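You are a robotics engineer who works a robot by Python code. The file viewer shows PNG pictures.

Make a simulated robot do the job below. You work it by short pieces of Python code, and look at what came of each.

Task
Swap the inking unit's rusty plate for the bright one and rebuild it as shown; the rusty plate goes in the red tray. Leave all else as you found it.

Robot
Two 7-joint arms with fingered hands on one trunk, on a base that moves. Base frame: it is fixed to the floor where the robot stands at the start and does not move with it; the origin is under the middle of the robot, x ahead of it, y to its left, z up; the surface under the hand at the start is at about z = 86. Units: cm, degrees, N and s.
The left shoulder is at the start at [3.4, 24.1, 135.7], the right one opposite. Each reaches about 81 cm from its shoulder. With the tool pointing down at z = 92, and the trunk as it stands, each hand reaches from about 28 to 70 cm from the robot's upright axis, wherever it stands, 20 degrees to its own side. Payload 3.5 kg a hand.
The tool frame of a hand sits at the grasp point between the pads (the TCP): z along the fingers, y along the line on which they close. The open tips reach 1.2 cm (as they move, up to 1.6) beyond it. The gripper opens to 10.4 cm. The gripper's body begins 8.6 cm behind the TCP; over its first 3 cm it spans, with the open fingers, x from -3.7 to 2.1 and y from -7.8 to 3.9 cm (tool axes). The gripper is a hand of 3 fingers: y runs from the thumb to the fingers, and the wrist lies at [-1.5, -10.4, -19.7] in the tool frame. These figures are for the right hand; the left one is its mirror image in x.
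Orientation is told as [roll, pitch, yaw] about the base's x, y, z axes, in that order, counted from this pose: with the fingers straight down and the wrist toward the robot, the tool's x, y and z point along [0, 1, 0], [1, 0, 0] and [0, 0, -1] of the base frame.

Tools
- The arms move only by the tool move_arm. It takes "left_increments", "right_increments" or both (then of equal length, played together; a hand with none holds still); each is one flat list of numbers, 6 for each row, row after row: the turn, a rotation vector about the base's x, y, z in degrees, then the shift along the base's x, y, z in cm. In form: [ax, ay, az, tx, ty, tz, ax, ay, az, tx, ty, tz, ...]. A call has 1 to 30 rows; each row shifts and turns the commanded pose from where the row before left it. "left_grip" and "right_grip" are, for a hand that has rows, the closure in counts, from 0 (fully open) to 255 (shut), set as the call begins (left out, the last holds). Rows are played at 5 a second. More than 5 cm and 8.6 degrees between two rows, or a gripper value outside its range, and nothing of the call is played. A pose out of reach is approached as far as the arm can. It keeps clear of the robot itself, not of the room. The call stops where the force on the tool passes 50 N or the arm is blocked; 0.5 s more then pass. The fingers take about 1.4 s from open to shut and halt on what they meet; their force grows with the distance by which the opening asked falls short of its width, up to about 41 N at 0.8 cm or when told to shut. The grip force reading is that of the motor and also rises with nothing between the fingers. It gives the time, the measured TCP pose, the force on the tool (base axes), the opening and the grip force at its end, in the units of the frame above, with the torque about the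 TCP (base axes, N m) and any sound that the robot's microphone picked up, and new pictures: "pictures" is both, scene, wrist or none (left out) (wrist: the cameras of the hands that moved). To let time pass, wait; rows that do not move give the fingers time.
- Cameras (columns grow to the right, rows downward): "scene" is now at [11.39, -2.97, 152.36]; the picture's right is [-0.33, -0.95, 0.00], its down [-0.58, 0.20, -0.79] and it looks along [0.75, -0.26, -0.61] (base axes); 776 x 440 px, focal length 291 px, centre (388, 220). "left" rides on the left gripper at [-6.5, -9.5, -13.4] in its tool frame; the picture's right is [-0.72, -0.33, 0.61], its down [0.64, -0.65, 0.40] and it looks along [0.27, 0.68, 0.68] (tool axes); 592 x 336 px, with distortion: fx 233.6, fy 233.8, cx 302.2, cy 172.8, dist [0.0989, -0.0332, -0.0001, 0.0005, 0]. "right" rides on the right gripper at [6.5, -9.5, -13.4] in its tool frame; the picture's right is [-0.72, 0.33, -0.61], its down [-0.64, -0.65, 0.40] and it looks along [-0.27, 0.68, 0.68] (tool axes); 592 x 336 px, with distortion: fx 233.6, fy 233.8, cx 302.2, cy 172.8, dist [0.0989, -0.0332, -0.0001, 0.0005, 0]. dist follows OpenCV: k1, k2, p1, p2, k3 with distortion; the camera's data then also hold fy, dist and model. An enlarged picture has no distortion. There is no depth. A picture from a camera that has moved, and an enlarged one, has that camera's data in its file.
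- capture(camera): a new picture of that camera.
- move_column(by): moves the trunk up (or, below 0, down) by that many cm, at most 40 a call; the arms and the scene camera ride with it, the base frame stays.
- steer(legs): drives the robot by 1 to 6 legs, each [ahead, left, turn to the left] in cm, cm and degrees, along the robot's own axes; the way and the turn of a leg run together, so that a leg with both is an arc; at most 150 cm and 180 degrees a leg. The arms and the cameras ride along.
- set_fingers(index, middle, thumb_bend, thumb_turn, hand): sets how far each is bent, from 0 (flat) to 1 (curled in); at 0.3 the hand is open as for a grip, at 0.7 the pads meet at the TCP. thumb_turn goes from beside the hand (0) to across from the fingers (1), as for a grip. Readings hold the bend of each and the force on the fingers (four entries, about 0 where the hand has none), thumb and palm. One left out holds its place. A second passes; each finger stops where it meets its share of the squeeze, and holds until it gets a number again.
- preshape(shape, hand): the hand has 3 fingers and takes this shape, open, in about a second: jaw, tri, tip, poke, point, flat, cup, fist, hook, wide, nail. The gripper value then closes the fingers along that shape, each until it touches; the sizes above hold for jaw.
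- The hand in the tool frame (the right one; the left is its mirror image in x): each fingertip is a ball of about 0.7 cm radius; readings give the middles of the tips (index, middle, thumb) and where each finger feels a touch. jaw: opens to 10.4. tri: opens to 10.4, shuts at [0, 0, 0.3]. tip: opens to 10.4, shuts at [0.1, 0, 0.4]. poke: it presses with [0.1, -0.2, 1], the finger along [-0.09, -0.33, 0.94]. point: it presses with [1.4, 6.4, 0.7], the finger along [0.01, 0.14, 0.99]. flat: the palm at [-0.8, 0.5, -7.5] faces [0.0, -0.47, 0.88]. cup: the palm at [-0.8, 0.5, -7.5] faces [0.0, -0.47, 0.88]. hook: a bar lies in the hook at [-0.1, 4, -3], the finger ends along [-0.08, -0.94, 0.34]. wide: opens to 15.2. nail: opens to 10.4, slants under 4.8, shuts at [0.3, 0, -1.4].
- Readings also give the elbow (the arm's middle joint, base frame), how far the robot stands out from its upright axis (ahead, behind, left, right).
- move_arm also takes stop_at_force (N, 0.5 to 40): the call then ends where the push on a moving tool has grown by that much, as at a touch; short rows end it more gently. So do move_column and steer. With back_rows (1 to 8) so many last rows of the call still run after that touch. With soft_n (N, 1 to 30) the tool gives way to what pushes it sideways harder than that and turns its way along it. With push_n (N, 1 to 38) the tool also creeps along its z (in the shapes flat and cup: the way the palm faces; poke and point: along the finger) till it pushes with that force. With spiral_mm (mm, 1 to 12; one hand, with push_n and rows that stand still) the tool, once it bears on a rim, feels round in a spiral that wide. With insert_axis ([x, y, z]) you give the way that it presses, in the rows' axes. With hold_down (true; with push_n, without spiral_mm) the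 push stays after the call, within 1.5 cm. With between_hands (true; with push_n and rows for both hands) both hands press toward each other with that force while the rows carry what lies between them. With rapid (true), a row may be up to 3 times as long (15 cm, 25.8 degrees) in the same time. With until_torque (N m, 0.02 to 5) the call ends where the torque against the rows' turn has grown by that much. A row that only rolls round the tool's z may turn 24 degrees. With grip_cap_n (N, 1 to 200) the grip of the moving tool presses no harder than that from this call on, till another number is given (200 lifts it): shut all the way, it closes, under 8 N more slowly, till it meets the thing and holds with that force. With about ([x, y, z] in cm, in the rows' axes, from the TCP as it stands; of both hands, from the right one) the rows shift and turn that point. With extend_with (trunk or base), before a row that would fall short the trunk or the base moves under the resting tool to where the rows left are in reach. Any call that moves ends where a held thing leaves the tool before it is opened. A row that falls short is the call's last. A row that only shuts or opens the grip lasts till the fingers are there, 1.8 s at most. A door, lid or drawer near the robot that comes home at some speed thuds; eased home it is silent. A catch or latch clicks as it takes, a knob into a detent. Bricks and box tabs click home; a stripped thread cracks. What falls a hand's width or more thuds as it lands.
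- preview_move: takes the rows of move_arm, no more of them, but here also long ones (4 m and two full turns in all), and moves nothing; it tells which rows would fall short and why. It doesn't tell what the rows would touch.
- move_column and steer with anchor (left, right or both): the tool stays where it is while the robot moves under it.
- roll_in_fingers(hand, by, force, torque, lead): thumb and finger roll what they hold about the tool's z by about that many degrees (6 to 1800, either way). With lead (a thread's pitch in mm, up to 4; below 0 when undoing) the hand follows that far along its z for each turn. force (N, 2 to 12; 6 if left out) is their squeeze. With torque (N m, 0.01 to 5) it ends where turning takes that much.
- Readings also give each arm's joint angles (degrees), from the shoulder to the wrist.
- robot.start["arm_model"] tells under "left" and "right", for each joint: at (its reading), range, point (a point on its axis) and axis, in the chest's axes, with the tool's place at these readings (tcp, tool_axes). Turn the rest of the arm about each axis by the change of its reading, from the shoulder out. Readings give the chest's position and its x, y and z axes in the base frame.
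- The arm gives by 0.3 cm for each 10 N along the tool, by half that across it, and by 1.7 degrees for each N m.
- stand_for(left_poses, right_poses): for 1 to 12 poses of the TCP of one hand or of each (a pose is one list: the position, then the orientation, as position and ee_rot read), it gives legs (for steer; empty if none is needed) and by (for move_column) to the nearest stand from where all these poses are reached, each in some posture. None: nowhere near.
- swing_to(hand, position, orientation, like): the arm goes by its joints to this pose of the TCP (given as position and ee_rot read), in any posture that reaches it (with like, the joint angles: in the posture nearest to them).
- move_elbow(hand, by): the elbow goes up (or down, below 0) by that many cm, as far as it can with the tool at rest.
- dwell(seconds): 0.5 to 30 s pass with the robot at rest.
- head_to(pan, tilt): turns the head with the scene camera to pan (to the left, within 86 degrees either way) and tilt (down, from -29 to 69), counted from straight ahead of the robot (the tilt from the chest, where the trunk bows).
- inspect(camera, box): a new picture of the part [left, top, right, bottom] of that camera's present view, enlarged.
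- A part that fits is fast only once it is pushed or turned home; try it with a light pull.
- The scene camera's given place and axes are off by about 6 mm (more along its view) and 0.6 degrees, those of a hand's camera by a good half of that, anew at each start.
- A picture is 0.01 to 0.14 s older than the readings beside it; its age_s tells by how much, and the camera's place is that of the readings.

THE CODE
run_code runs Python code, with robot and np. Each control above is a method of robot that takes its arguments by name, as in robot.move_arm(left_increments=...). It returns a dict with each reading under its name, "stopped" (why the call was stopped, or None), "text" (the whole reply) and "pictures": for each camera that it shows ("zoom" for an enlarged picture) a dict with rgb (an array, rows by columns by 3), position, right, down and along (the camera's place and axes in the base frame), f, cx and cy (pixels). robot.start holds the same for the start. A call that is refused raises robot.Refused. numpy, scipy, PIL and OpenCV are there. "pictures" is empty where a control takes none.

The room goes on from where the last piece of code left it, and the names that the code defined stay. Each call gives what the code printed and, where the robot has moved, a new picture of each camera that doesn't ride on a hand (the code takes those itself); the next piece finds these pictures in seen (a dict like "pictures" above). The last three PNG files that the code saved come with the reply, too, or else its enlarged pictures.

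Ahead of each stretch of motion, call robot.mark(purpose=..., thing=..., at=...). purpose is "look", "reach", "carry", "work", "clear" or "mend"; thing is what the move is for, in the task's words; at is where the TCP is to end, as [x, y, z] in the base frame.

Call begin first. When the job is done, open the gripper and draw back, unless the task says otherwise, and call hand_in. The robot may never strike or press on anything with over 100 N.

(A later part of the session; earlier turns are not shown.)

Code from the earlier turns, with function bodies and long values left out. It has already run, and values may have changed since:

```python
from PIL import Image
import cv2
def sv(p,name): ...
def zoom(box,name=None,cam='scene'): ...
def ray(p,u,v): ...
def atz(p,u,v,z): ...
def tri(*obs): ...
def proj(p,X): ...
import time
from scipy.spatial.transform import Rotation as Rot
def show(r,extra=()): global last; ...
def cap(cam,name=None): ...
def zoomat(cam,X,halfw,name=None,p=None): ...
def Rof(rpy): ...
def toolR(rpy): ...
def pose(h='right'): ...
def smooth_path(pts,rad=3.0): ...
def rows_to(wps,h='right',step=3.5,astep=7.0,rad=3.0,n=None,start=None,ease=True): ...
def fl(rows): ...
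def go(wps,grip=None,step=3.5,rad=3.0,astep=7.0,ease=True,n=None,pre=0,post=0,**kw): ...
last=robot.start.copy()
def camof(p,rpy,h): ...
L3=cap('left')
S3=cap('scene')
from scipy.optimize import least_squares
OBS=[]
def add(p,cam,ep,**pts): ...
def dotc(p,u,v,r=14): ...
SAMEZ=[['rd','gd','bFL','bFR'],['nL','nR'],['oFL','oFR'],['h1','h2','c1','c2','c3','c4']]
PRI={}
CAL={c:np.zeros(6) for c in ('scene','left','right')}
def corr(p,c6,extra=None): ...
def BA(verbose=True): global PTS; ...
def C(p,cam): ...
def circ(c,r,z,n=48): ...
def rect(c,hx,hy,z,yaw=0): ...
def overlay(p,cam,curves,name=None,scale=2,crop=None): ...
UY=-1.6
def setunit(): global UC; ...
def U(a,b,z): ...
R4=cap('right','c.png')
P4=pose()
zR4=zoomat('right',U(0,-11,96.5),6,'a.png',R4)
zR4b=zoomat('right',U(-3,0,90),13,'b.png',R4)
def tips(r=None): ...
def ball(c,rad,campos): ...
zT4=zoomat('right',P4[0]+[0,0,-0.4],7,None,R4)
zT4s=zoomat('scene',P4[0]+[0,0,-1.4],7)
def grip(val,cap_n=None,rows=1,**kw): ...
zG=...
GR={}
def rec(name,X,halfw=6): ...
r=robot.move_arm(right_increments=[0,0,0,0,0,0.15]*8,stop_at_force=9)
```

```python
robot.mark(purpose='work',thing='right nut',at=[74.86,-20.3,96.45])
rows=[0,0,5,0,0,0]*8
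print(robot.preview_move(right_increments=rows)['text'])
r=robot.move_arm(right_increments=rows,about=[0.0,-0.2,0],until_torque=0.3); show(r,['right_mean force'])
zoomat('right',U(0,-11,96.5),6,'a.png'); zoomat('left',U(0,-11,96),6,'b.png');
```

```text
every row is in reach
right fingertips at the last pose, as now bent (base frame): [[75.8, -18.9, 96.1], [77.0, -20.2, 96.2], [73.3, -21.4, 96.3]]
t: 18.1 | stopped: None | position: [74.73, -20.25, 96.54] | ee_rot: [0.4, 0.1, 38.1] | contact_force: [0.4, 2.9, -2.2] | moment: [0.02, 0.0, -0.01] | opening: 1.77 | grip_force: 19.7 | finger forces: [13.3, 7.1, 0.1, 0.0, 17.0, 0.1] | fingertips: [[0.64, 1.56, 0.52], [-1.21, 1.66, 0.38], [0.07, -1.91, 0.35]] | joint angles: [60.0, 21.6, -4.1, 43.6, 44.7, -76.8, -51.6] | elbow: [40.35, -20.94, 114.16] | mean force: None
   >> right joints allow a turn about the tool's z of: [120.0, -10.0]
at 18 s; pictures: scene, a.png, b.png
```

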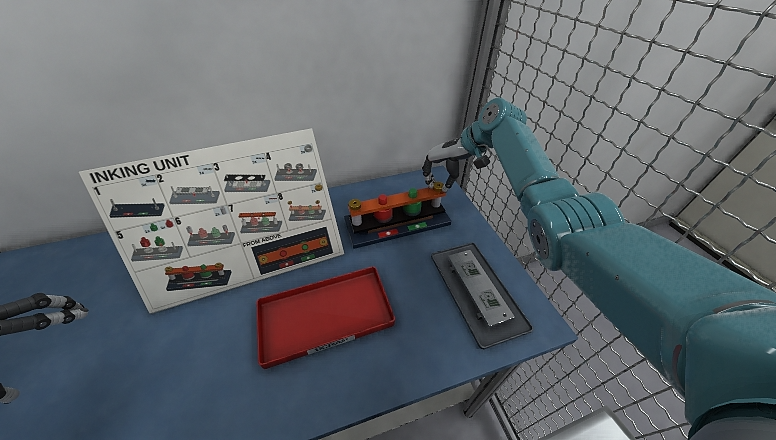

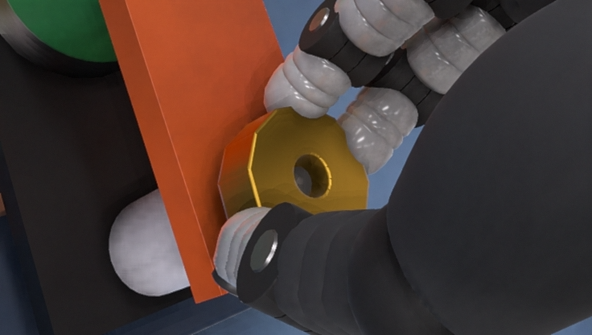

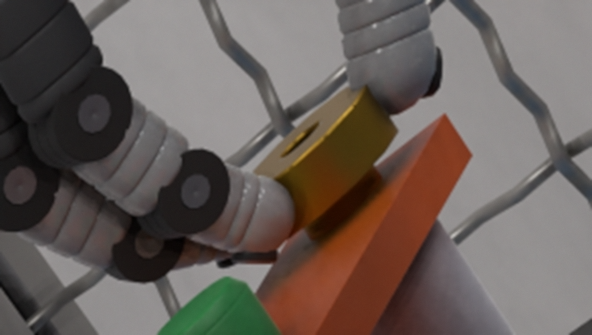

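```python
R5=cap('right','c.png'); z5=zoomat('right',U(-3,-3,90),11,'a.png',R5); z5n=zoomat('right',U(0,-11,96.5),5,'b.png',R5)
for n in ('rd','gd','bFR','oFR','nR'): print(n,proj(C(z5,'right'),PTS[n]),proj(C(z5n,'right'),PTS[n]))
```

```text
rd [195.09  35.86] [-283.69 -310.71]
gd [240.21 217.67] [-203.73   11.5 ]
bFR [272.86 489.48] [-145.87  493.2 ]
oFR [468.33 385.17] [200.54 308.33]
nR [528.85 305.23] [307.8  166.67]
at 18 s; pictures: c.png, a.png, b.png
```

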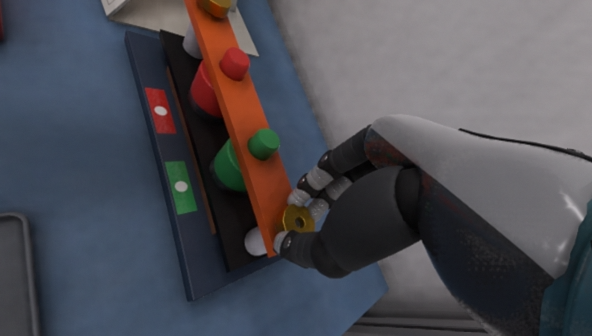

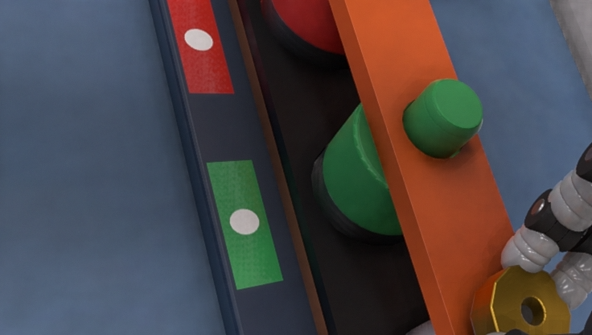

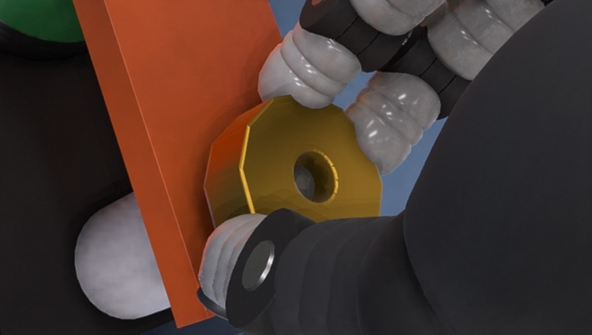

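```python
add(z5,'right',1,rd=dotc(z5,199,40,20),gd=dotc(z5,244,222,20)); add(z5n,'right',1,nR=(316,176.5),oFR=(208,317))
import inspect as _i
VS=np.array([.07,.07,.07,.12,.12,.12])
def BA(verbose=True):
    global PTS
    names=sorted({o[3] for o in OBS}); cams=['scene','left','right']
    keys=[];
    def key(p): return tuple(np.round(np.r_[p['position'],p['along']],3))
    for o in OBS:
        if key(o[0]) not in keys: keys.append(key(o[0]))
    X0={}
    for n in names:
        ob=[(o[0],o[4],o[5]) for o in OBS if o[3]==n]
        X0[n]=PTS[n] if n in PTS else PRI[n][0] if n in PRI else tri(*ob)[0]
    x0=np.r_[np.zeros(21),np.zeros(6*len(keys)),np.concatenate([X0[n] for n in names])]
    k0=21+6*len(keys); KI={id(o[0]):keys.index(key(o[0])) for o in OBS}
    def res(x,det=False):
        r=[];P={n:x[k0+3*i:k0+3+3*i] for i,n in enumerate(names)};cache={}
        Ro=Rot.from_euler('z',x[20],degrees=True).as_matrix()
        for p,cam,ep,n,u,v in OBS:
            if id(p) not in cache:
                k=KI[id(p)]; cache[id(p)]=corr(p,x[6*cams.index(cam):6*cams.index(cam)+6],x[21+6*k:27+6*k])
            X=P[n]
            if ep==0: X=Ro@X+np.r_[x[18:20],0]
            r+=list((proj(cache[id(p)],X)-[u,v])/1.2)
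        if det: return np.array(r).reshape(-1,2)*1.2
        r+=list(x[0:3]/[.5,.5,.8])+list(x[3:6]/.5)+list(x[6:9]/.3)+list(x[9:12]/.3)+list(x[12:15]/.3)+list(x[15:18]/.3)+list(x[18:21]/[.15,.15,.1])
        r+=list((x[21:k0].reshape(-1,6)/VS).ravel())
        for g in SAMEZ:
            g=[n for n in g if n in P]
            for n in g[1:]: r.append((P[n][2]-P[g[0]][2])/0.04)
        for n,(X,s) in PRI.items():
            if n in P: r+=list((P[n]-X)/s)
        return np.array(r)
    s=least_squares(res,x0,loss='soft_l1',f_scale=2,max_nfev=25)
    x=s.x; Cv=np.linalg.inv(s.jac.T@s.jac); sd=np.sqrt(np.diag(Cv))
    for i,c in enumerate(cams): CAL[c]=x[6*i:6*i+6]
    PTS={n:x[k0+3*i:k0+3+3*i] for i,n in enumerate(names)}
    if verbose:
        for i,c in enumerate(cams): print(c,CAL[c],sd[6*i:6*i+6])
        print('odo',x[18:21],'cost',s.cost, 'max view dev',np.abs(x[21:k0].reshape(-1,6)).max(0))
        for i,n in enumerate(names): print(n,PTS[n],sd[k0+3*i:k0+3+3*i])
        e=res(x,True); print('rms',np.sqrt((e**2).mean()),[(OBS[i][1],OBS[i][2],OBS[i][3],e[i].round(1)) for i in np.where(np.abs(e).max(1)>3)[0]])
# grip gave the nut's place by touch
PRI['nR']=(np.array([74.75,-20.43,96.65]),np.array([.12,.12,.15]))
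BA(); setunit()
for nm,z in (('zG',zG),('z5n',z5n)):
    print(nm,[atz(C(z,'right'),*uv,PTS['nR'][2]) for uv in ([(302.5,168)] if nm=='zG' else [(316,176.5)])])
```

```text
scene [-0.13  0.08 -0.03 -0.03 -0.52 -0.26] [0.26 0.31 0.24 0.23 0.2  0.15]
left [-0.02  0.15  0.04  0.06 -0.37 -0.28] [0.22 0.2  0.21 0.19 0.21 0.18]
right [-0.13 -0.13  0.15 -0.13 -0.07  0.1 ] [0.13 0.13 0.14 0.17 0.16 0.15]
odo [ 0.04 -0.06 -0.04] cost 30.271752642695244 max view dev [0.03 0.09 0.02 0.07 0.03 0.05]
bFL [70.11  3.98 88.  ] [0.12 0.1  0.14]
bFR [ 69.47 -22.72  88.01] [0.12 0.11 0.14]
c1 [ 58.87 -16.09  88.82] [0.18 0.12 0.21]
c2 [ 58.72 -21.86  88.82] [0.18 0.13 0.21]
c3 [ 40.8  -21.32  88.82] [0.16 0.14 0.21]
c4 [ 40.92 -15.62  88.83] [0.16 0.13 0.21]
gd [ 70.74 -13.4   88.05] [0.11 0.1  0.14]
h1 [ 57.84 -20.14  88.82] [0.18 0.13 0.21]
h2 [ 41.86 -19.71  88.82] [0.16 0.14 0.21]
nL [75.52  1.48 96.69] [0.11 0.1  0.13]
nR [ 74.9  -20.46  96.69] [0.11 0.09 0.13]
oFL [73.8   3.   95.11] [0.12 0.1  0.14]
oFR [ 73.08 -21.89  95.09] [0.11 0.1  0.14]
rd [70.97 -5.41 88.03] [0.11 0.1  0.14]
rms 0.711995750657969 [('scene', 0, 'oFL', array([0.1, 3.5]))]
zG [array([ 74.88, -20.34,  96.69])]
z5n [array([ 74.96, -20.58,  96.69])]
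at 18 s; pictures: none, as the robot has not moved
```

```python
robot.mark(purpose='work',thing='right nut',at=[74.95,-20.52,96.45])
r=robot.preshape(shape='tip',hand='right'); show(r)
r=go([([74.95,-20.52,96.45],38)],grip=150,n=2); 
zoomat('right',U(0,-11,96.5),6,'a.png'); zL6=zoomat('left',U(0,-11,96),6,'b.png');
```

```text
t: 19.0 | stopped: None | position: [74.7, -20.52, 96.6] | ee_rot: [0.3, 0.1, 38.0] | contact_force: [0.1, -0.2, 0.8] | moment: [-0.01, -0.01, 0.01] | opening: 9.45 | grip_force: 0.0 | finger forces: [0.1, 0.1, 0.0, 0.0, 0.1, 0.0] | fingertips: [[-0.01, 5.59, 0.31], [-0.91, -0.32, -4.51], [0.09, -5.55, 0.27]] | joint angles: [60.0, 21.7, -4.2, 43.7, 44.7, -76.9, -51.6] | elbow: [40.35, -20.94, 114.16]
t: 19.9 | stopped: None | position: [74.98, -20.38, 96.4] | ee_rot: [0.1, -0.2, 38.5] | contact_force: [-1.0, 0.0, -0.2] | moment: [-0.02, 0.01, -0.01] | opening: 5.17 | grip_force: 0.1 | finger forces: [0.0, 0.0, 0.0, 0.0, 0.0, 0.0] | fingertips: [[0.07, 3.23, 0.4], [-0.86, -0.38, -4.82], [0.01, -3.3, 0.33]] | joint angles: [60.4, 21.5, -4.2, 42.5, 44.8, -76.2, -52.8] | elbow: [40.61, -21.06, 114.45]
   >> right joints allow a turn about the tool's z of: [120.0, -10.0]
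at 20 s; pictures: scene, a.png, b.png
```

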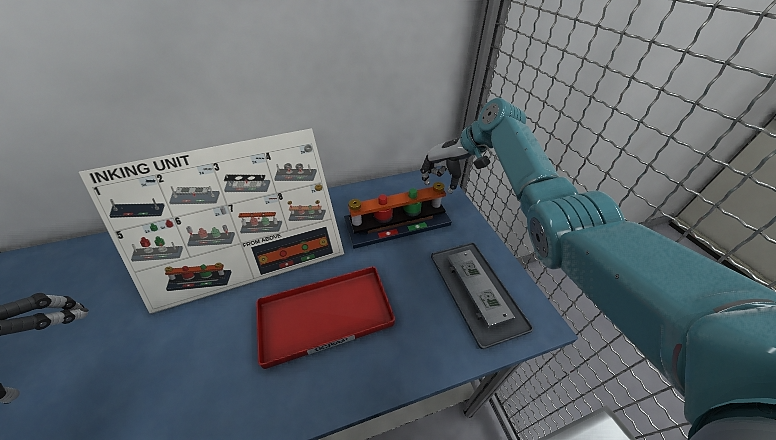

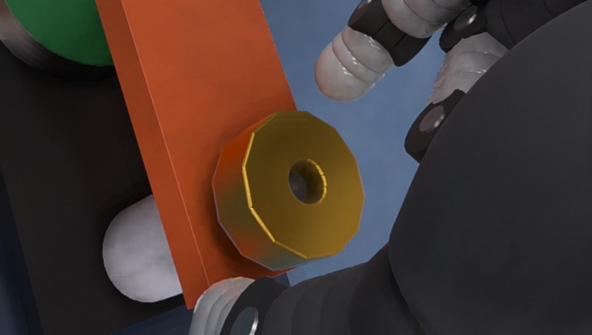

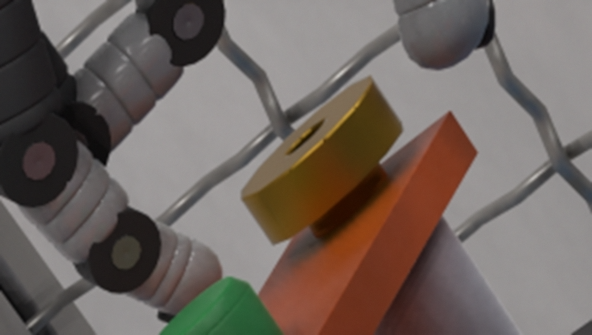

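```python
LB=[round(x) for x in (lambda uv:[uv[0]-25,uv[1]-14,uv[0]+25,uv[1]+14])(proj(L3,U(0,-11,96.3)))]
zLa=zoom(LB,None,'left')
r=robot.roll_in_fingers(hand='right',by=-360,lead=-1.5); show(r)
zLb=zoom(LB,None,'left'); Image.fromarray(np.hstack([zLa['rgb'],zLb['rgb']])).save('b.png')
zoomat('right',U(0,-11,96.5),6,'a.png');
```

```text
t: 84.6 | stopped: None | position: [74.77, -20.45, 96.65] | ee_rot: [0.2, -0.1, 28.0] | contact_force: [-0.2, -1.1, -0.1] | moment: [-0.02, -0.04, -0.03] | opening: 3.24 | grip_force: 0.2 | finger forces: [0.0, 0.0, 0.0, 0.0, 0.0, 0.0] | fingertips: [[-0.01, 2.37, 0.39], [-0.86, -0.38, -4.82], [0.02, -2.49, 0.25]] | joint angles: [55.0, 24.5, -10.0, 54.0, 45.1, -73.1, -35.3] | elbow: [38.83, -21.85, 112.12]
   >> fingers rolled: -350.0
   >> strokes: 6
at 85 s; pictures: scene, b.png, a.png
```

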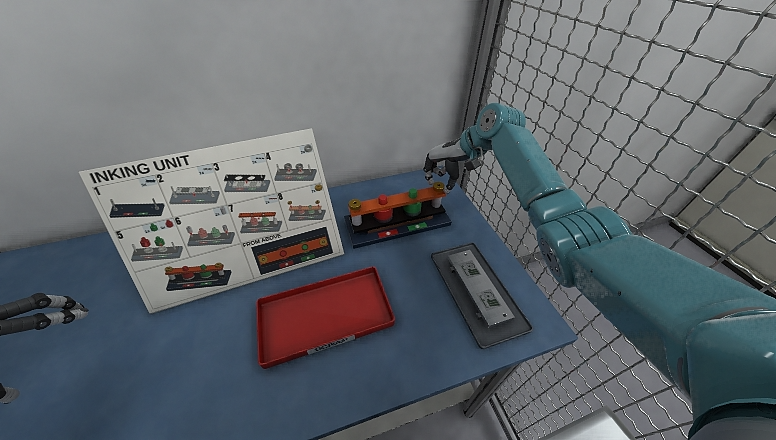

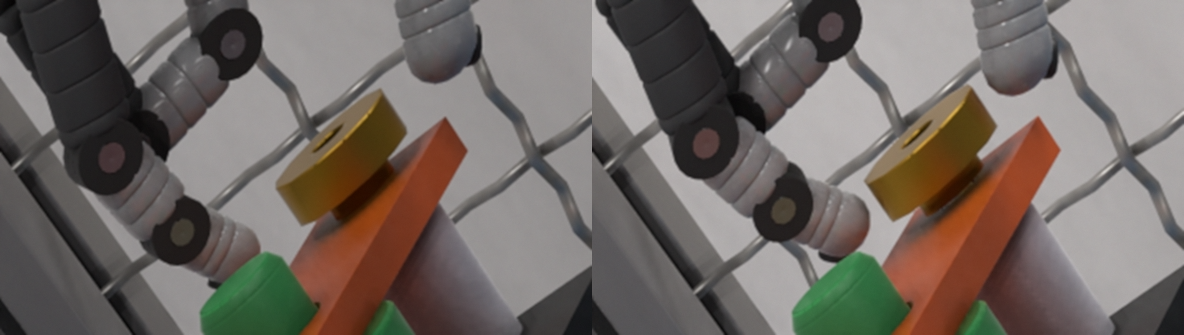

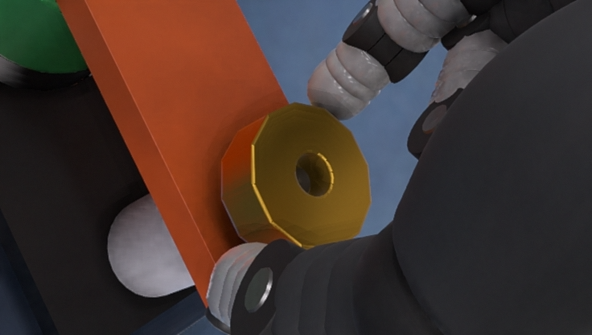

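```python
def shift(a,b,box,s=12):
    x0,y0,x1,y1=box; A=a['rgb'][y0:y1,x0:x1].astype(np.float32); B=b['rgb'][y0-s:y1+s,x0-s:x1+s].astype(np.float32)
    m=cv2.matchTemplate(B,A,cv2.TM_CCOEFF_NORMED); j,i=np.unravel_index(m.argmax(),m.shape)
    f=lambda l,c,r:0.5*(l-r)/(l-2*c+r)
    return np.array([i-s+f(m[j,i-1],m[j,i],m[j,i+1]),j-s+f(m[j-1,i],m[j,i],m[j+1,i])]),m.max()
d1=shift(zLa,zLb,(305,122,348,160)); d0=shift(zLa,zLb,(420,110,480,180)); print(d1,d0)
q=C(zLa,'left'); dz=proj(q,PTS['nR']+[0,0,1])-proj(q,PTS['nR']); print(dz,(d1[0]-d0[0])@dz/(dz@dz))
print(r['text'])
```

```text
(array([-2.54, -3.59]), np.float32(0.77643234)) (array([ 0.76, -0.83]), np.float32(0.99356025))
[-23.61 -35.25] 0.09719999582247807
t: 84.6
left_position: [54.0, 51.08, 102.11]
left_ee_rot: [0.3, -22.1, -47.9]
left_contact_force: [1.0, 0.8, -0.5]
left_mean force: [-0.11, 0.06, -0.1]
left_moment: [0.01, -0.02, 0.01]
left_opening: 10.32
left_grip_force: 0.1
left_shape: jaw
left_bend: [0.3, 0.3, 0.3, 0.97]
left_finger forces: [0.1, 0.0, 0.0, 0.0, 0.1, 0.0]
left_fingertips: [[-0.61, 5.82, 0.26], [1.1, 5.86, 0.38], [0.05, -5.9, 0.17]]
left_joint angles: [7.1, 37.5, 26.4, 104.0, 86.0, -83.5, -50.0]
left_elbow: [19.66, 57.06, 104.71]
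right_position: [74.77, -20.45, 96.65]
right_ee_rot: [0.2, -0.1, 28.0]
right_contact_force: [-0.2, -1.1, -0.1]
right_mean force: [-0.02, -0.07, -0.16]
right_moment: [-0.02, -0.04, -0.03]
right_opening: 3.24
right_grip_force: 0.2
right_shape: tip
right_bend: [0.56, 0.93, 0.58, 1.0]
right_finger forces: [0.0, 0.0, 0.0, 0.0, 0.0, 0.0]
right_fingertips: [[-0.01, 2.37, 0.39], [-0.86, -0.38, -4.82], [0.02, -2.49, 0.25]]
right_joint angles: [55.0, 24.5, -10.0, 54.0, 45.1, -73.1, -35.3]
right_elbow: [38.83, -21.85, 112.12]
trunk travel left (down, up): [-37.2, 38.2]
robot x, y, heading: [10.85, 13.78, -0.4]
stands out: [68.5, 24.0, 56.6, 45.7]
chest position: [13.63, 13.81, 127.77]
chest axes: [[0.997, 0.0, -0.0772], [0.0, 1.0, 0.0], [0.0772, 0.0, 0.997]]
head pan, tilt: [-19.9, 45.0]
fingers rolled: -350.0
strokes: 6
at 85 s; pictures: none, as the robot has not moved
```

```python
t0=time.time()
r=robot.roll_in_fingers(hand='right',by=-1800,lead=-1.1); show(r); print(time.time()-t0)
zLc=zoom(LB,None,'left'); Image.fromarray(np.hstack([zLb['rgb'],zLc['rgb']])).save('b.png')
zoomat('right',U(0,-11,97),6,'a.png');
```

```text
t: 156.5 | stopped: None | position: [74.87, -20.26, 96.61] | ee_rot: [0.2, -0.2, 27.2] | contact_force: [0.5, -0.1, 0.5] | moment: [0.02, -0.01, -0.01] | opening: 3.07 | grip_force: 0.1 | finger forces: [0.0, 0.0, 0.1, 0.0, 0.0, 0.0] | fingertips: [[-0.01, 2.37, 0.39], [-0.93, -0.28, -4.81], [0.02, -2.49, 0.25]] | joint angles: [55.5, 26.9, -15.2, 54.3, 49.0, -71.1, -32.6] | elbow: [38.35, -22.99, 112.9]
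   >> fingers rolled: -420.0
   >> strokes: 7
185.00332689285278
at 157 s; pictures: scene, b.png, a.png
```

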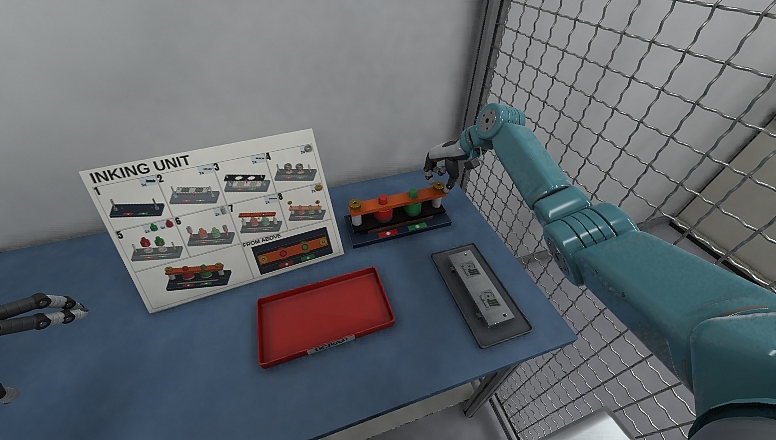

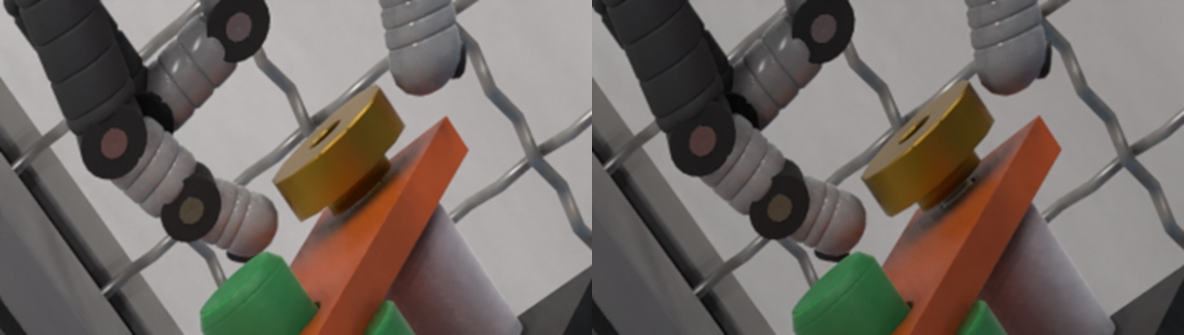

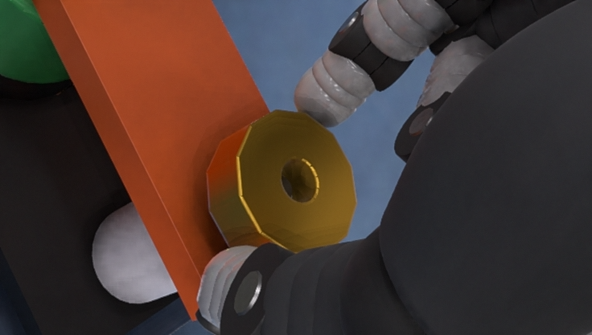

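```python
def rise(a,b,box=(305,122,348,160),ref=(420,110,480,180),X=None):
    d1=shift(a,b,box,40); d0=shift(a,b,ref); q=C(a,'left'); X=PTS['nR'] if X is None else X; dz=proj(q,X+[0,0,1])-proj(q,X); return (d1[0]-d0[0])@dz/(dz@dz),d1[1]
print(rise(zLa,zLc))
r=robot.roll_in_fingers(hand='right',by=-1800,lead=-1.2); show(r)
zLd=zoom(LB,None,'left'); Image.fromarray(np.hstack([zLc['rgb'],zLd['rgb']])).save('b.png'); print(rise(zLa,zLd))
zoomat('right',U(0,-11,97),6,'a.png');
```

```text
(np.float64(0.22690370481500932), np.float32(0.7347389))
t: 227.3 | stopped: None | position: [74.84, -20.55, 96.81] | ee_rot: [0.2, 0.7, 26.4] | contact_force: [0.8, -0.4, 0.2] | moment: [0.01, 0.0, 0.03] | opening: 2.91 | grip_force: 0.1 | finger forces: [0.0, 0.0, 0.1, 0.0, 0.1, 0.0] | fingertips: [[-0.03, 2.27, 0.33], [-0.78, -0.53, -4.89], [0.0, -2.36, 0.27]] | joint angles: [56.9, 27.6, -18.3, 53.5, 50.0, -70.8, -30.6] | elbow: [39.02, -23.3, 113.22]
   >> fingers rolled: -420.0
   >> strokes: 7
(np.float64(0.37890118820291613), np.float32(0.82601535))
at 227 s; pictures: scene, b.png, a.png
```

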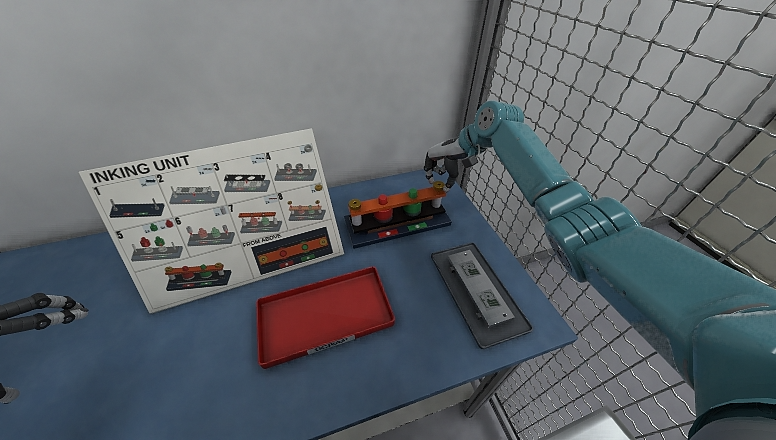

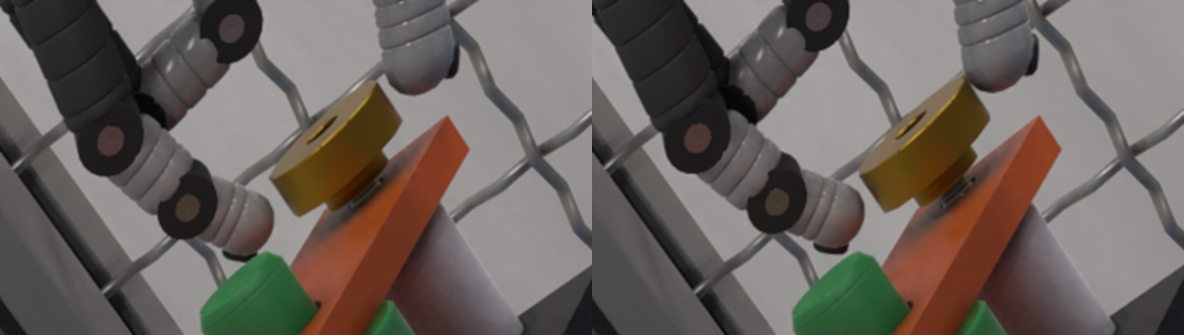

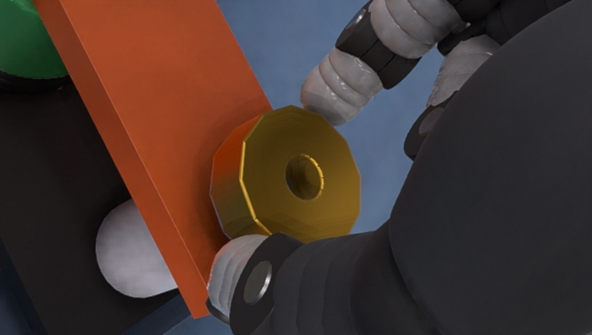

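```python
r=robot.roll_in_fingers(hand='right',by=-1800,lead=-1.25); show(r)
zLe=zoom(LB,None,'left'); Image.fromarray(np.hstack([zLd['rgb'],zLe['rgb']])).save('b.png'); print(rise(zLa,zLe))
zoomat('right',U(0,-11,97),6,'a.png');
```

```text
t: 290.3 | stopped: None | position: [74.83, -20.37, 97.09] | ee_rot: [0.1, 0.5, 25.9] | contact_force: [-0.5, -0.5, 0.3] | moment: [-0.01, 0.02, -0.05] | opening: 3.46 | grip_force: 0.1 | finger forces: [0.0, 0.0, 0.0, 0.0, 0.0, 0.0] | fingertips: [[-0.03, 2.27, 0.33], [-0.88, -0.42, -4.72], [0.01, -2.42, 0.32]] | joint angles: [56.6, 28.7, -20.2, 54.9, 51.2, -70.0, -28.8] | elbow: [38.8, -23.66, 113.29]
   >> fingers rolled: -360.0
   >> strokes: 6
(np.float64(0.49956051004913504), np.float32(0.83220625))
at 290 s; pictures: scene, b.png, a.png
```

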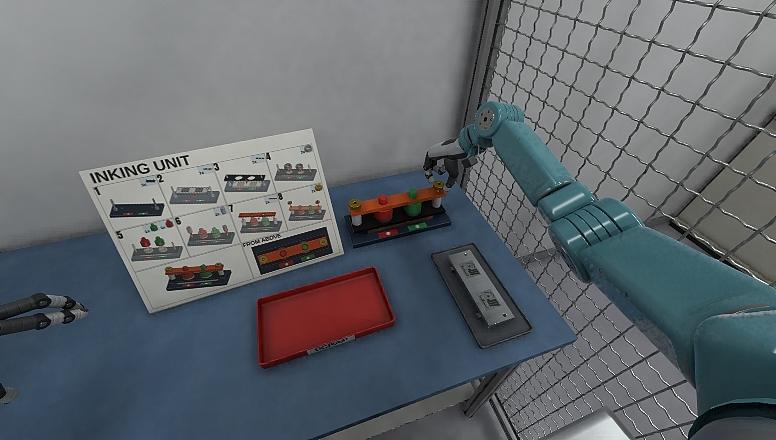

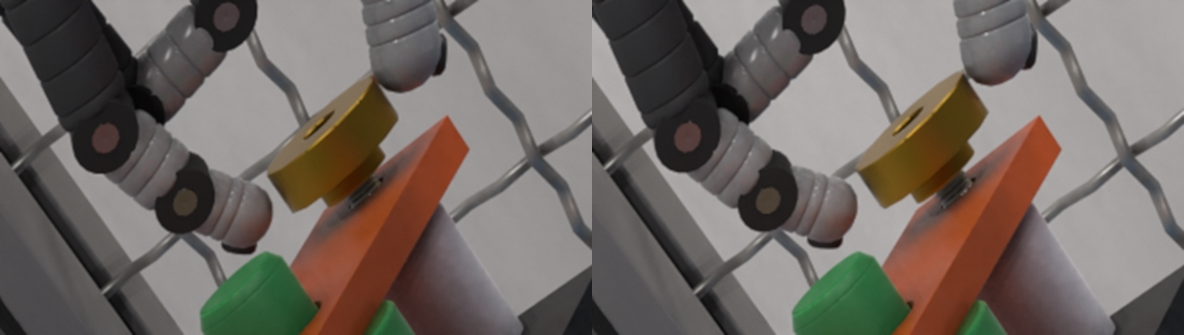

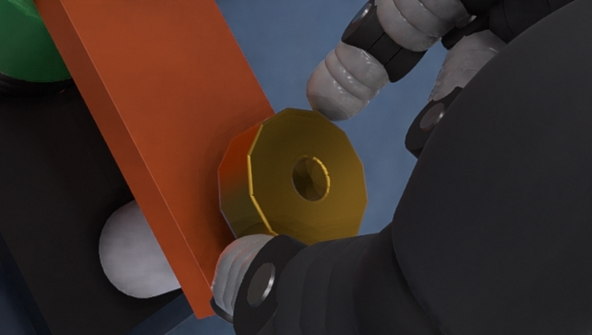

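```python
r=robot.roll_in_fingers(hand='right',by=-1800,lead=-1.25); show(r)
zLf=zoom(LB,None,'left'); Image.fromarray(np.hstack([zLe['rgb'],zLf['rgb']])).save('b.png'); print(rise(zLa,zLf))
zoomat('right',U(0,-11,97),6,'a.png');
```

```text
t: 321.8 | stopped: it has come off its thread and is still held | position: [75.06, -20.44, 97.61] | ee_rot: [-0.1, 0.2, 26.1] | contact_force: [1.2, -0.4, -0.4] | moment: [0.03, 0.01, -0.04] | opening: 2.3 | grip_force: 9.0 | finger forces: [8.0, 0.0, 0.1, 0.0, 8.0, 0.1] | fingertips: [[0.04, 1.71, 0.41], [-0.82, -0.3, -5.74], [0.11, -2.1, 0.3]] | joint angles: [56.9, 29.2, -20.5, 55.6, 51.8, -70.3, -28.6] | elbow: [38.65, -24.18, 113.3]
   >> fingers rolled: -180.0
   >> strokes: 3
   >> stopped: it has come off its thread and is still held
(np.float64(1.045776115710138), np.float32(0.8365908))
at 322 s; pictures: scene, b.png, a.png
```

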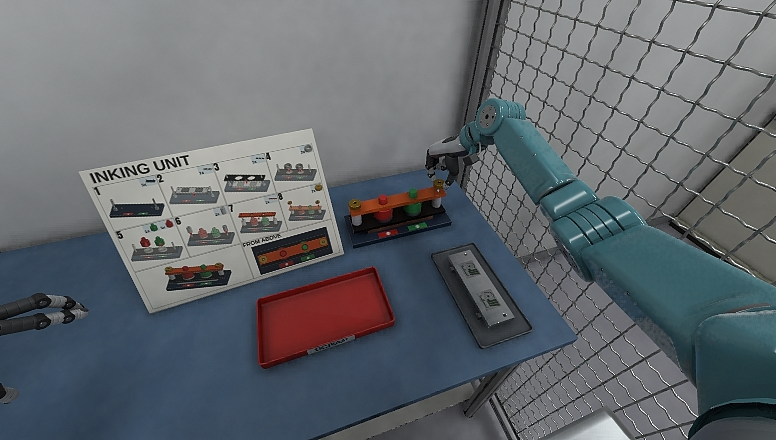

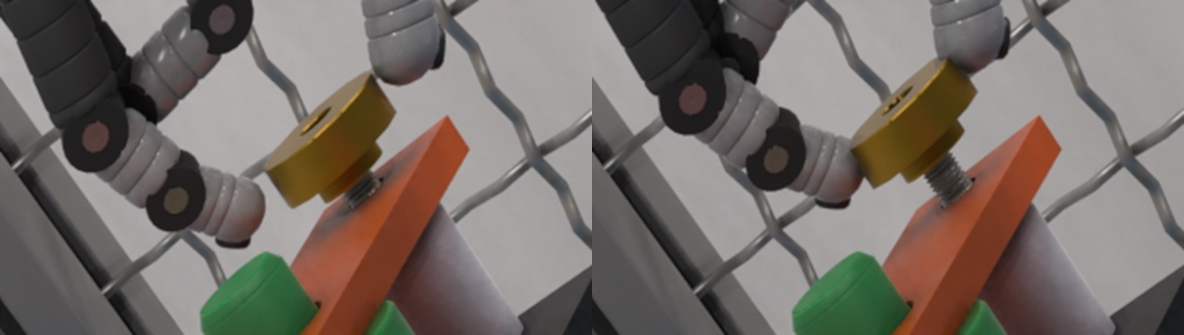

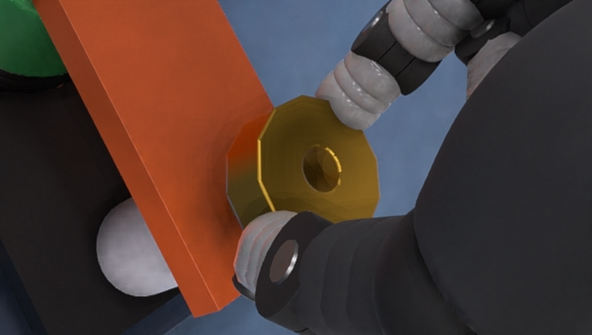

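```python
S=cap('scene'); zt=zoom([245,235,545,405],'a.png'); q=C(zt,'scene')
GR['nR_off']=dict(pose=pose(),r=last,z=zoomat('right',U(0,-11,97),6))
TZ=86.5
def grid(p,cam,xs,ys,z,name,scale=2):
    cv=[]
    for x in xs: cv.append(np.array([[x,y,z] for y in np.linspace(ys[0],ys[-1],30)]))
    for y in ys: cv.append(np.array([[x,y,z] for x in np.linspace(xs[0],xs[-1],30)]))
    overlay(p,cam,cv,name,scale)
def ortho(p,cam,x0,x1,y0,y1,z,name,ppc=16,tick=5):
    q=C(p,cam); xs=np.arange(x1,x0,-1/ppc); ys=np.arange(y1,y0,-1/ppc)
    X,Y=np.meshgrid(xs,ys,indexing='ij'); P=np.stack([X,Y,np.full_like(X,z)],-1).reshape(-1,3)
    uv=proj(q,P).reshape(len(xs),len(ys),2).astype(np.float32)-0.5
    im=cv2.remap(np.ascontiguousarray(p['rgb']),uv[...,0],uv[...,1],cv2.INTER_CUBIC); im=(255*(im/255.)**0.7).astype(np.uint8)
    if tick:
        for x in np.arange(np.ceil(x0/tick)*tick,x1,tick):
            j=int(round((x1-x)*ppc)); im[max(j,0):j+1,::3]=(255,255,0); cv2.putText(im,'%g'%x,(2,j-2),0,0.45,(255,255,0),1)
        for y in np.arange(np.ceil(y0/tick)*tick,y1,tick):
            j=int(round((y1-y)*ppc)); im[::3,max(j,0):j+1]=(255,255,0); cv2.putText(im,'%g'%y,(j+2,12),0,0.45,(255,255,0),1)
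    if name: Image.fromarray(im).save(name)
    return im
ortho(S3,'scene',30,85,-38,45,86.5,'b.png');
```

```text
at 322 s; pictures: a.png, b.png
```

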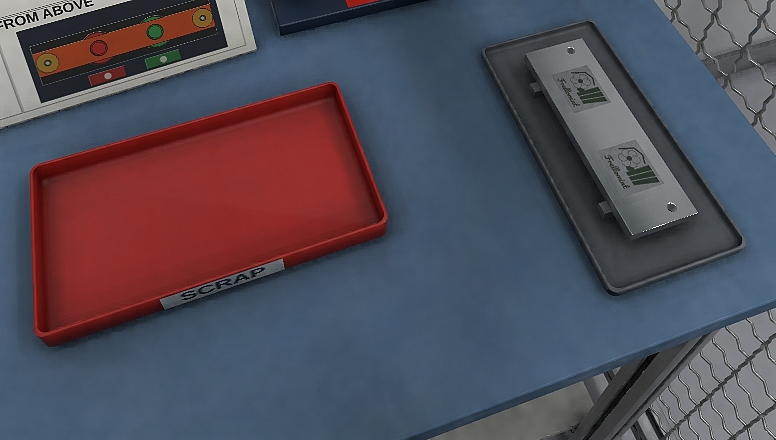

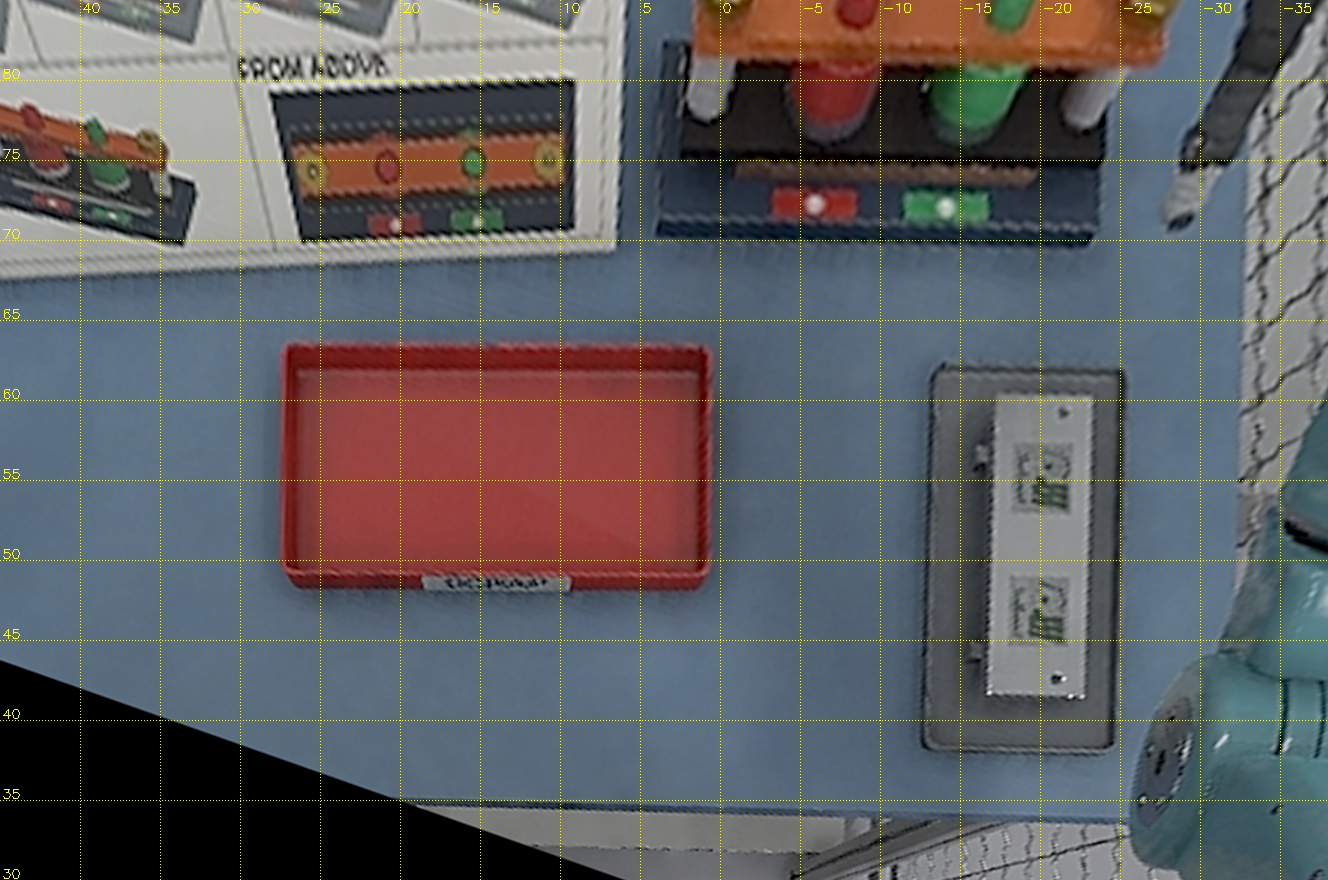

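```python
import re,ast
def cmd(n=3):
    """commanded TCP position, from the preview's fingertips"""
    T=toolR(last['right_ee_rot']); ft=np.array(last['right_fingertips'])@T.T; out=[]
    for k in range(n):
        d=0.1*k/n
        t=robot.preview_move(right_increments=[0,0,0,d,d,d])['text']
        F=np.array(ast.literal_eval(t.split('right fingertips at the last pose, as now bent (base frame): ')[1].split('\n')[0]))
        out.append((F-ft).mean(0)-d)
    return np.mean(out,0)
print(cmd(),pose())
def go(wps,grip=None,step=3.5,rad=3.0,astep=7.0,ease=True,n=None,pre=0,post=0,keeprot=False,check=True,**kw):
    st=(cmd(),pose()[1])
    rows=rows_to(wps,step=step,rad=rad,astep=astep,ease=ease,n=n,start=st)
    rows=np.vstack([np.zeros((pre,6)),rows,np.zeros((post,6))])
    if check:
        t=robot.preview_move(right_increments=fl(rows))['text']
        if not t.startswith('every'): raise RuntimeError(t)
    a=dict(right_increments=fl(rows),**kw)
    if grip is not None: a['right_grip']=int(grip)
    r=robot.move_arm(**a); show(r); return r
PARK=dict(nR=[39.7,-9.1],nL=[39.7,-2.7],sR=[46.5,-9.1],sL=[46.5,-2.7],pR=[54.5,-9.1],pL=[54.5,-2.7],rR=[62.7,-9.1],rL=[62.7,-2.7])
c=cmd(); x,y=PARK['nR']
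robot.mark(purpose='carry',thing='right nut',at=[x,y,88])
r=go([([c[0],c[1],100.5],None),([66,-17,101],20),([x+3,y-0.5,95],0),([x,y,92],0),([x,y,89.3],0)],rad=2.5)
Rn=cap('right'); zn=zoomat('right',pose()[0],6,'a.png',Rn); zoomat('scene',U(0,-11,96),5,'b.png');
```

```text
[ 74.9  -20.49  97.72] (array([ 75.06, -20.44,  97.61]), array([-0.1,  0.2, 26.1]))
Traceback (most recent call last):
  File "code35", line 25, in <module>
    r=go([([c[0],c[1],100.5],None),([66,-17,101],20),([x+3,y-0.5,95],0),([x,y,92],0),([x,y,89.3],0)],rad=2.5)
  File "code35", line 18, in go
    if not t.startswith('every'): raise RuntimeError(t)
                                  ^^^^^^^^^^^^^^^^^^^^^
RuntimeError: right hand would fall short: row 13, 14, 15 (row 13: joint 4 at its end (1 is at the shoulder); short by 2.0 cm and 3.0 degrees; the last pose is in reach with the trunk moved by 5.0 cm; with extend_with the robot looks for a place from which the rows are in reach)
right fingertips at the last pose, as now bent (base frame): [[41.4, -9.1, 88.9], [39.4, -10.0, 95.1], [37.6, -9.0, 89.0]]
at 322 s; pictures: scene
```

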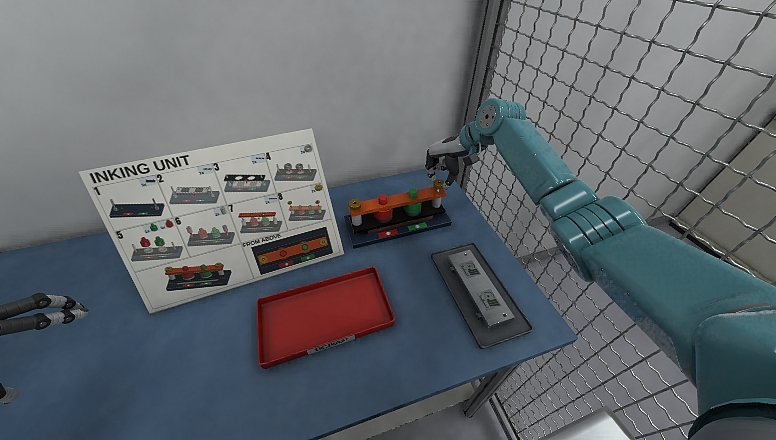

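```python
st=(cmd(),pose()[1])
def pv(wps):
    rows=rows_to(wps,start=st,step=4.5,astep=8,ease=False)
    t=robot.preview_move(right_increments=fl(rows))['text'].split('\n')[0]
    return t[:190]
for nm,(x,y,yaw) in dict(n1=(39.7,-9.1,30),n2=(39.7,-9.1,50),n3=(39.7,-2.7,40),s=(46.5,-9.1,0),mask=(42,13,0),bar=(50,31.5,90),plate=(49.8,-18.7,-91.6),red=(55,14,0),right=(67,-28,0)).items():
    print(nm,pv([([66,-14,101],20),([x,y,96],yaw),([x,y,87.3],yaw)]))
```

```text
n1 right hand would fall short: row 9 (row 9: joint 4 at its end (1 is at the shoulder); short by 3.7 cm and 1.0 degrees; another posture of the arm reaches the last pose; with extend_with the 
n2 every row is in reach
n3 right hand would fall short: row 9 (row 9: joint 4 at its end (1 is at the shoulder); short by 3.4 cm and 3.0 degrees; another posture of the arm reaches the last pose; with extend_with the 
s every row is in reach
mask right hand would fall short: row 11, 12 (row 11: the arm would meet the robot's body; short by 1.0 cm and 1.0 degrees; the last pose is in reach with the trunk moved by 5.0 cm; with extend_w
bar every row is in reach
plate every row is in reach
red every row is in reach
right every row is in reach
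at 322 s; pictures: scene
```

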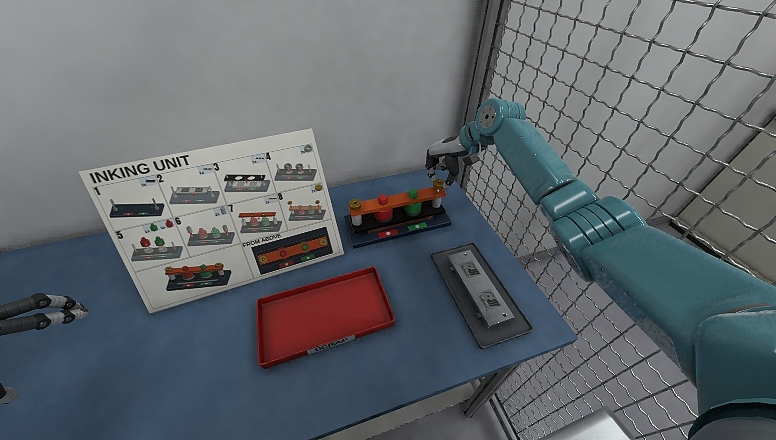

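```python
PARK.update(nR=[72.5,-27.3],nL=[65.6,-26.3],sR=[45.5,-9.1],sL=[45.5,-2.7],pR=[53.8,-9.1],pL=[53.8,-2.7],rR=[62.3,-9.1],rL=[62.3,-2.7])
c=cmd(); x,y=PARK['nR']
robot.mark(purpose='carry',thing='right nut',at=[x,y,88])
r=go([([c[0],c[1],100.3],None),([x,y,99.5],3),([x,y,95],0),([x,y,89.2],0)],rad=1.8,step=2.5)
Rn=cap('right'); zn=zoomat('right',pose()[0],6,'a.png',Rn); zSt=zoomat('scene',U(0,-14,93),9,'b.png'); zLt=zoom(LB,'c.png','left')
```

```text
t: 324.6 | stopped: None | position: [72.49, -27.27, 89.16] | ee_rot: [0.1, 0.0, 0.3] | contact_force: [0.7, -0.1, -0.5] | moment: [-0.02, 0.04, 0.0] | opening: 1.9 | grip_force: 20.3 | finger forces: [19.4, 0.0, 0.0, 0.0, 19.4, 0.1] | fingertips: [[-0.06, 1.62, 0.49], [-0.98, -0.16, -5.78], [0.65, -1.93, 0.31]] | joint angles: [43.8, 31.9, -17.1, 58.6, 38.1, -57.3, -4.6] | elbow: [34.05, -25.35, 108.95]
   >> right joints allow a turn about the tool's z of: [80.0, -30.0]
at 325 s; pictures: scene, a.png, b.png, c.png
```

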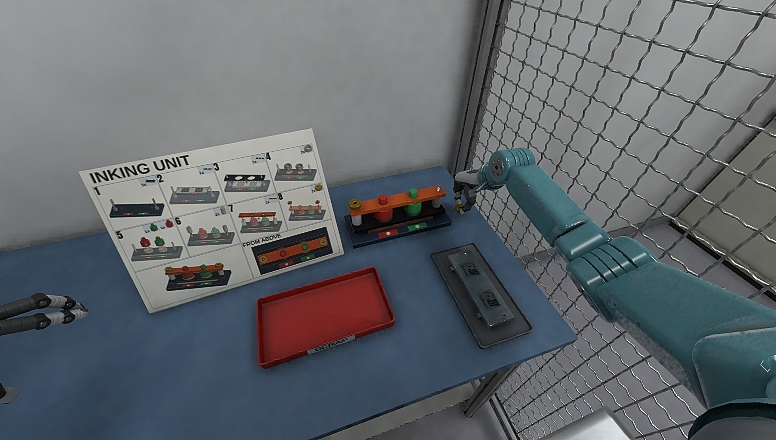

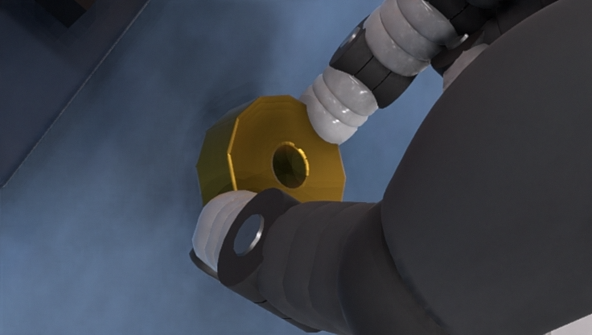

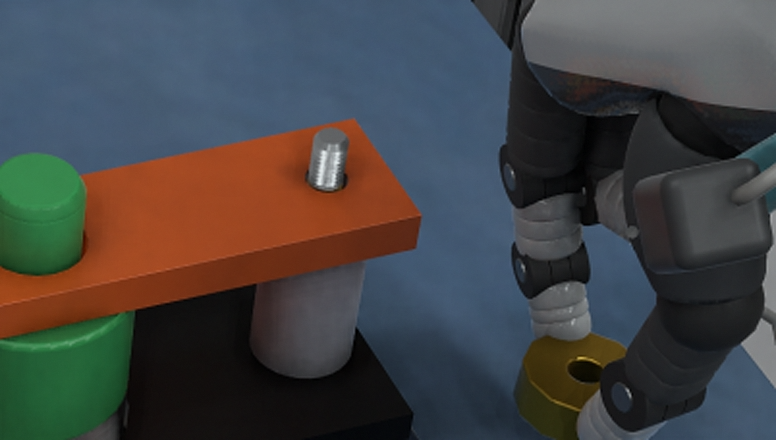

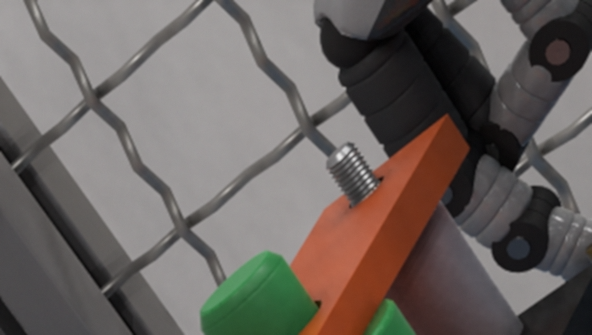

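```python
def cyl(c,r,z0,z1): return [circ(c,r,z0),circ(c,r,z1)]
zs=zoomat('scene',pose()[0],4.5)
print('hole',atz(C(zn,'right'),291,165,pose()[0][2]+0.15), tri((C(zn,'right'),291,165),(C(zSt,'scene'),585,369)))
print('stud',tri((C(zSt,'scene'),330,137),(C(zLt,'left'),340,152)), atz(C(zLt,'left'),340,152,96.3))
X=atz(C(zn,'right'),291,165,pose()[0][2]+0.15)
a=overlay(zn,'right',cyl(X,1.45,X[2],X[2]-1.2),'a.png'); overlay(zs,'scene',cyl(X,1.45,X[2],X[2]-1.2),'b.png',1.5);
```

```text
hole [ 72.39 -26.86  89.31] (array([ 72.24, -26.75,  89.54]), array([0.01, 0.01]))
stud (array([ 74.91, -20.51,  96.22]), array([0.07, 0.07])) [ 74.87 -20.29  96.3 ]
at 325 s; pictures: a.png, b.png
```

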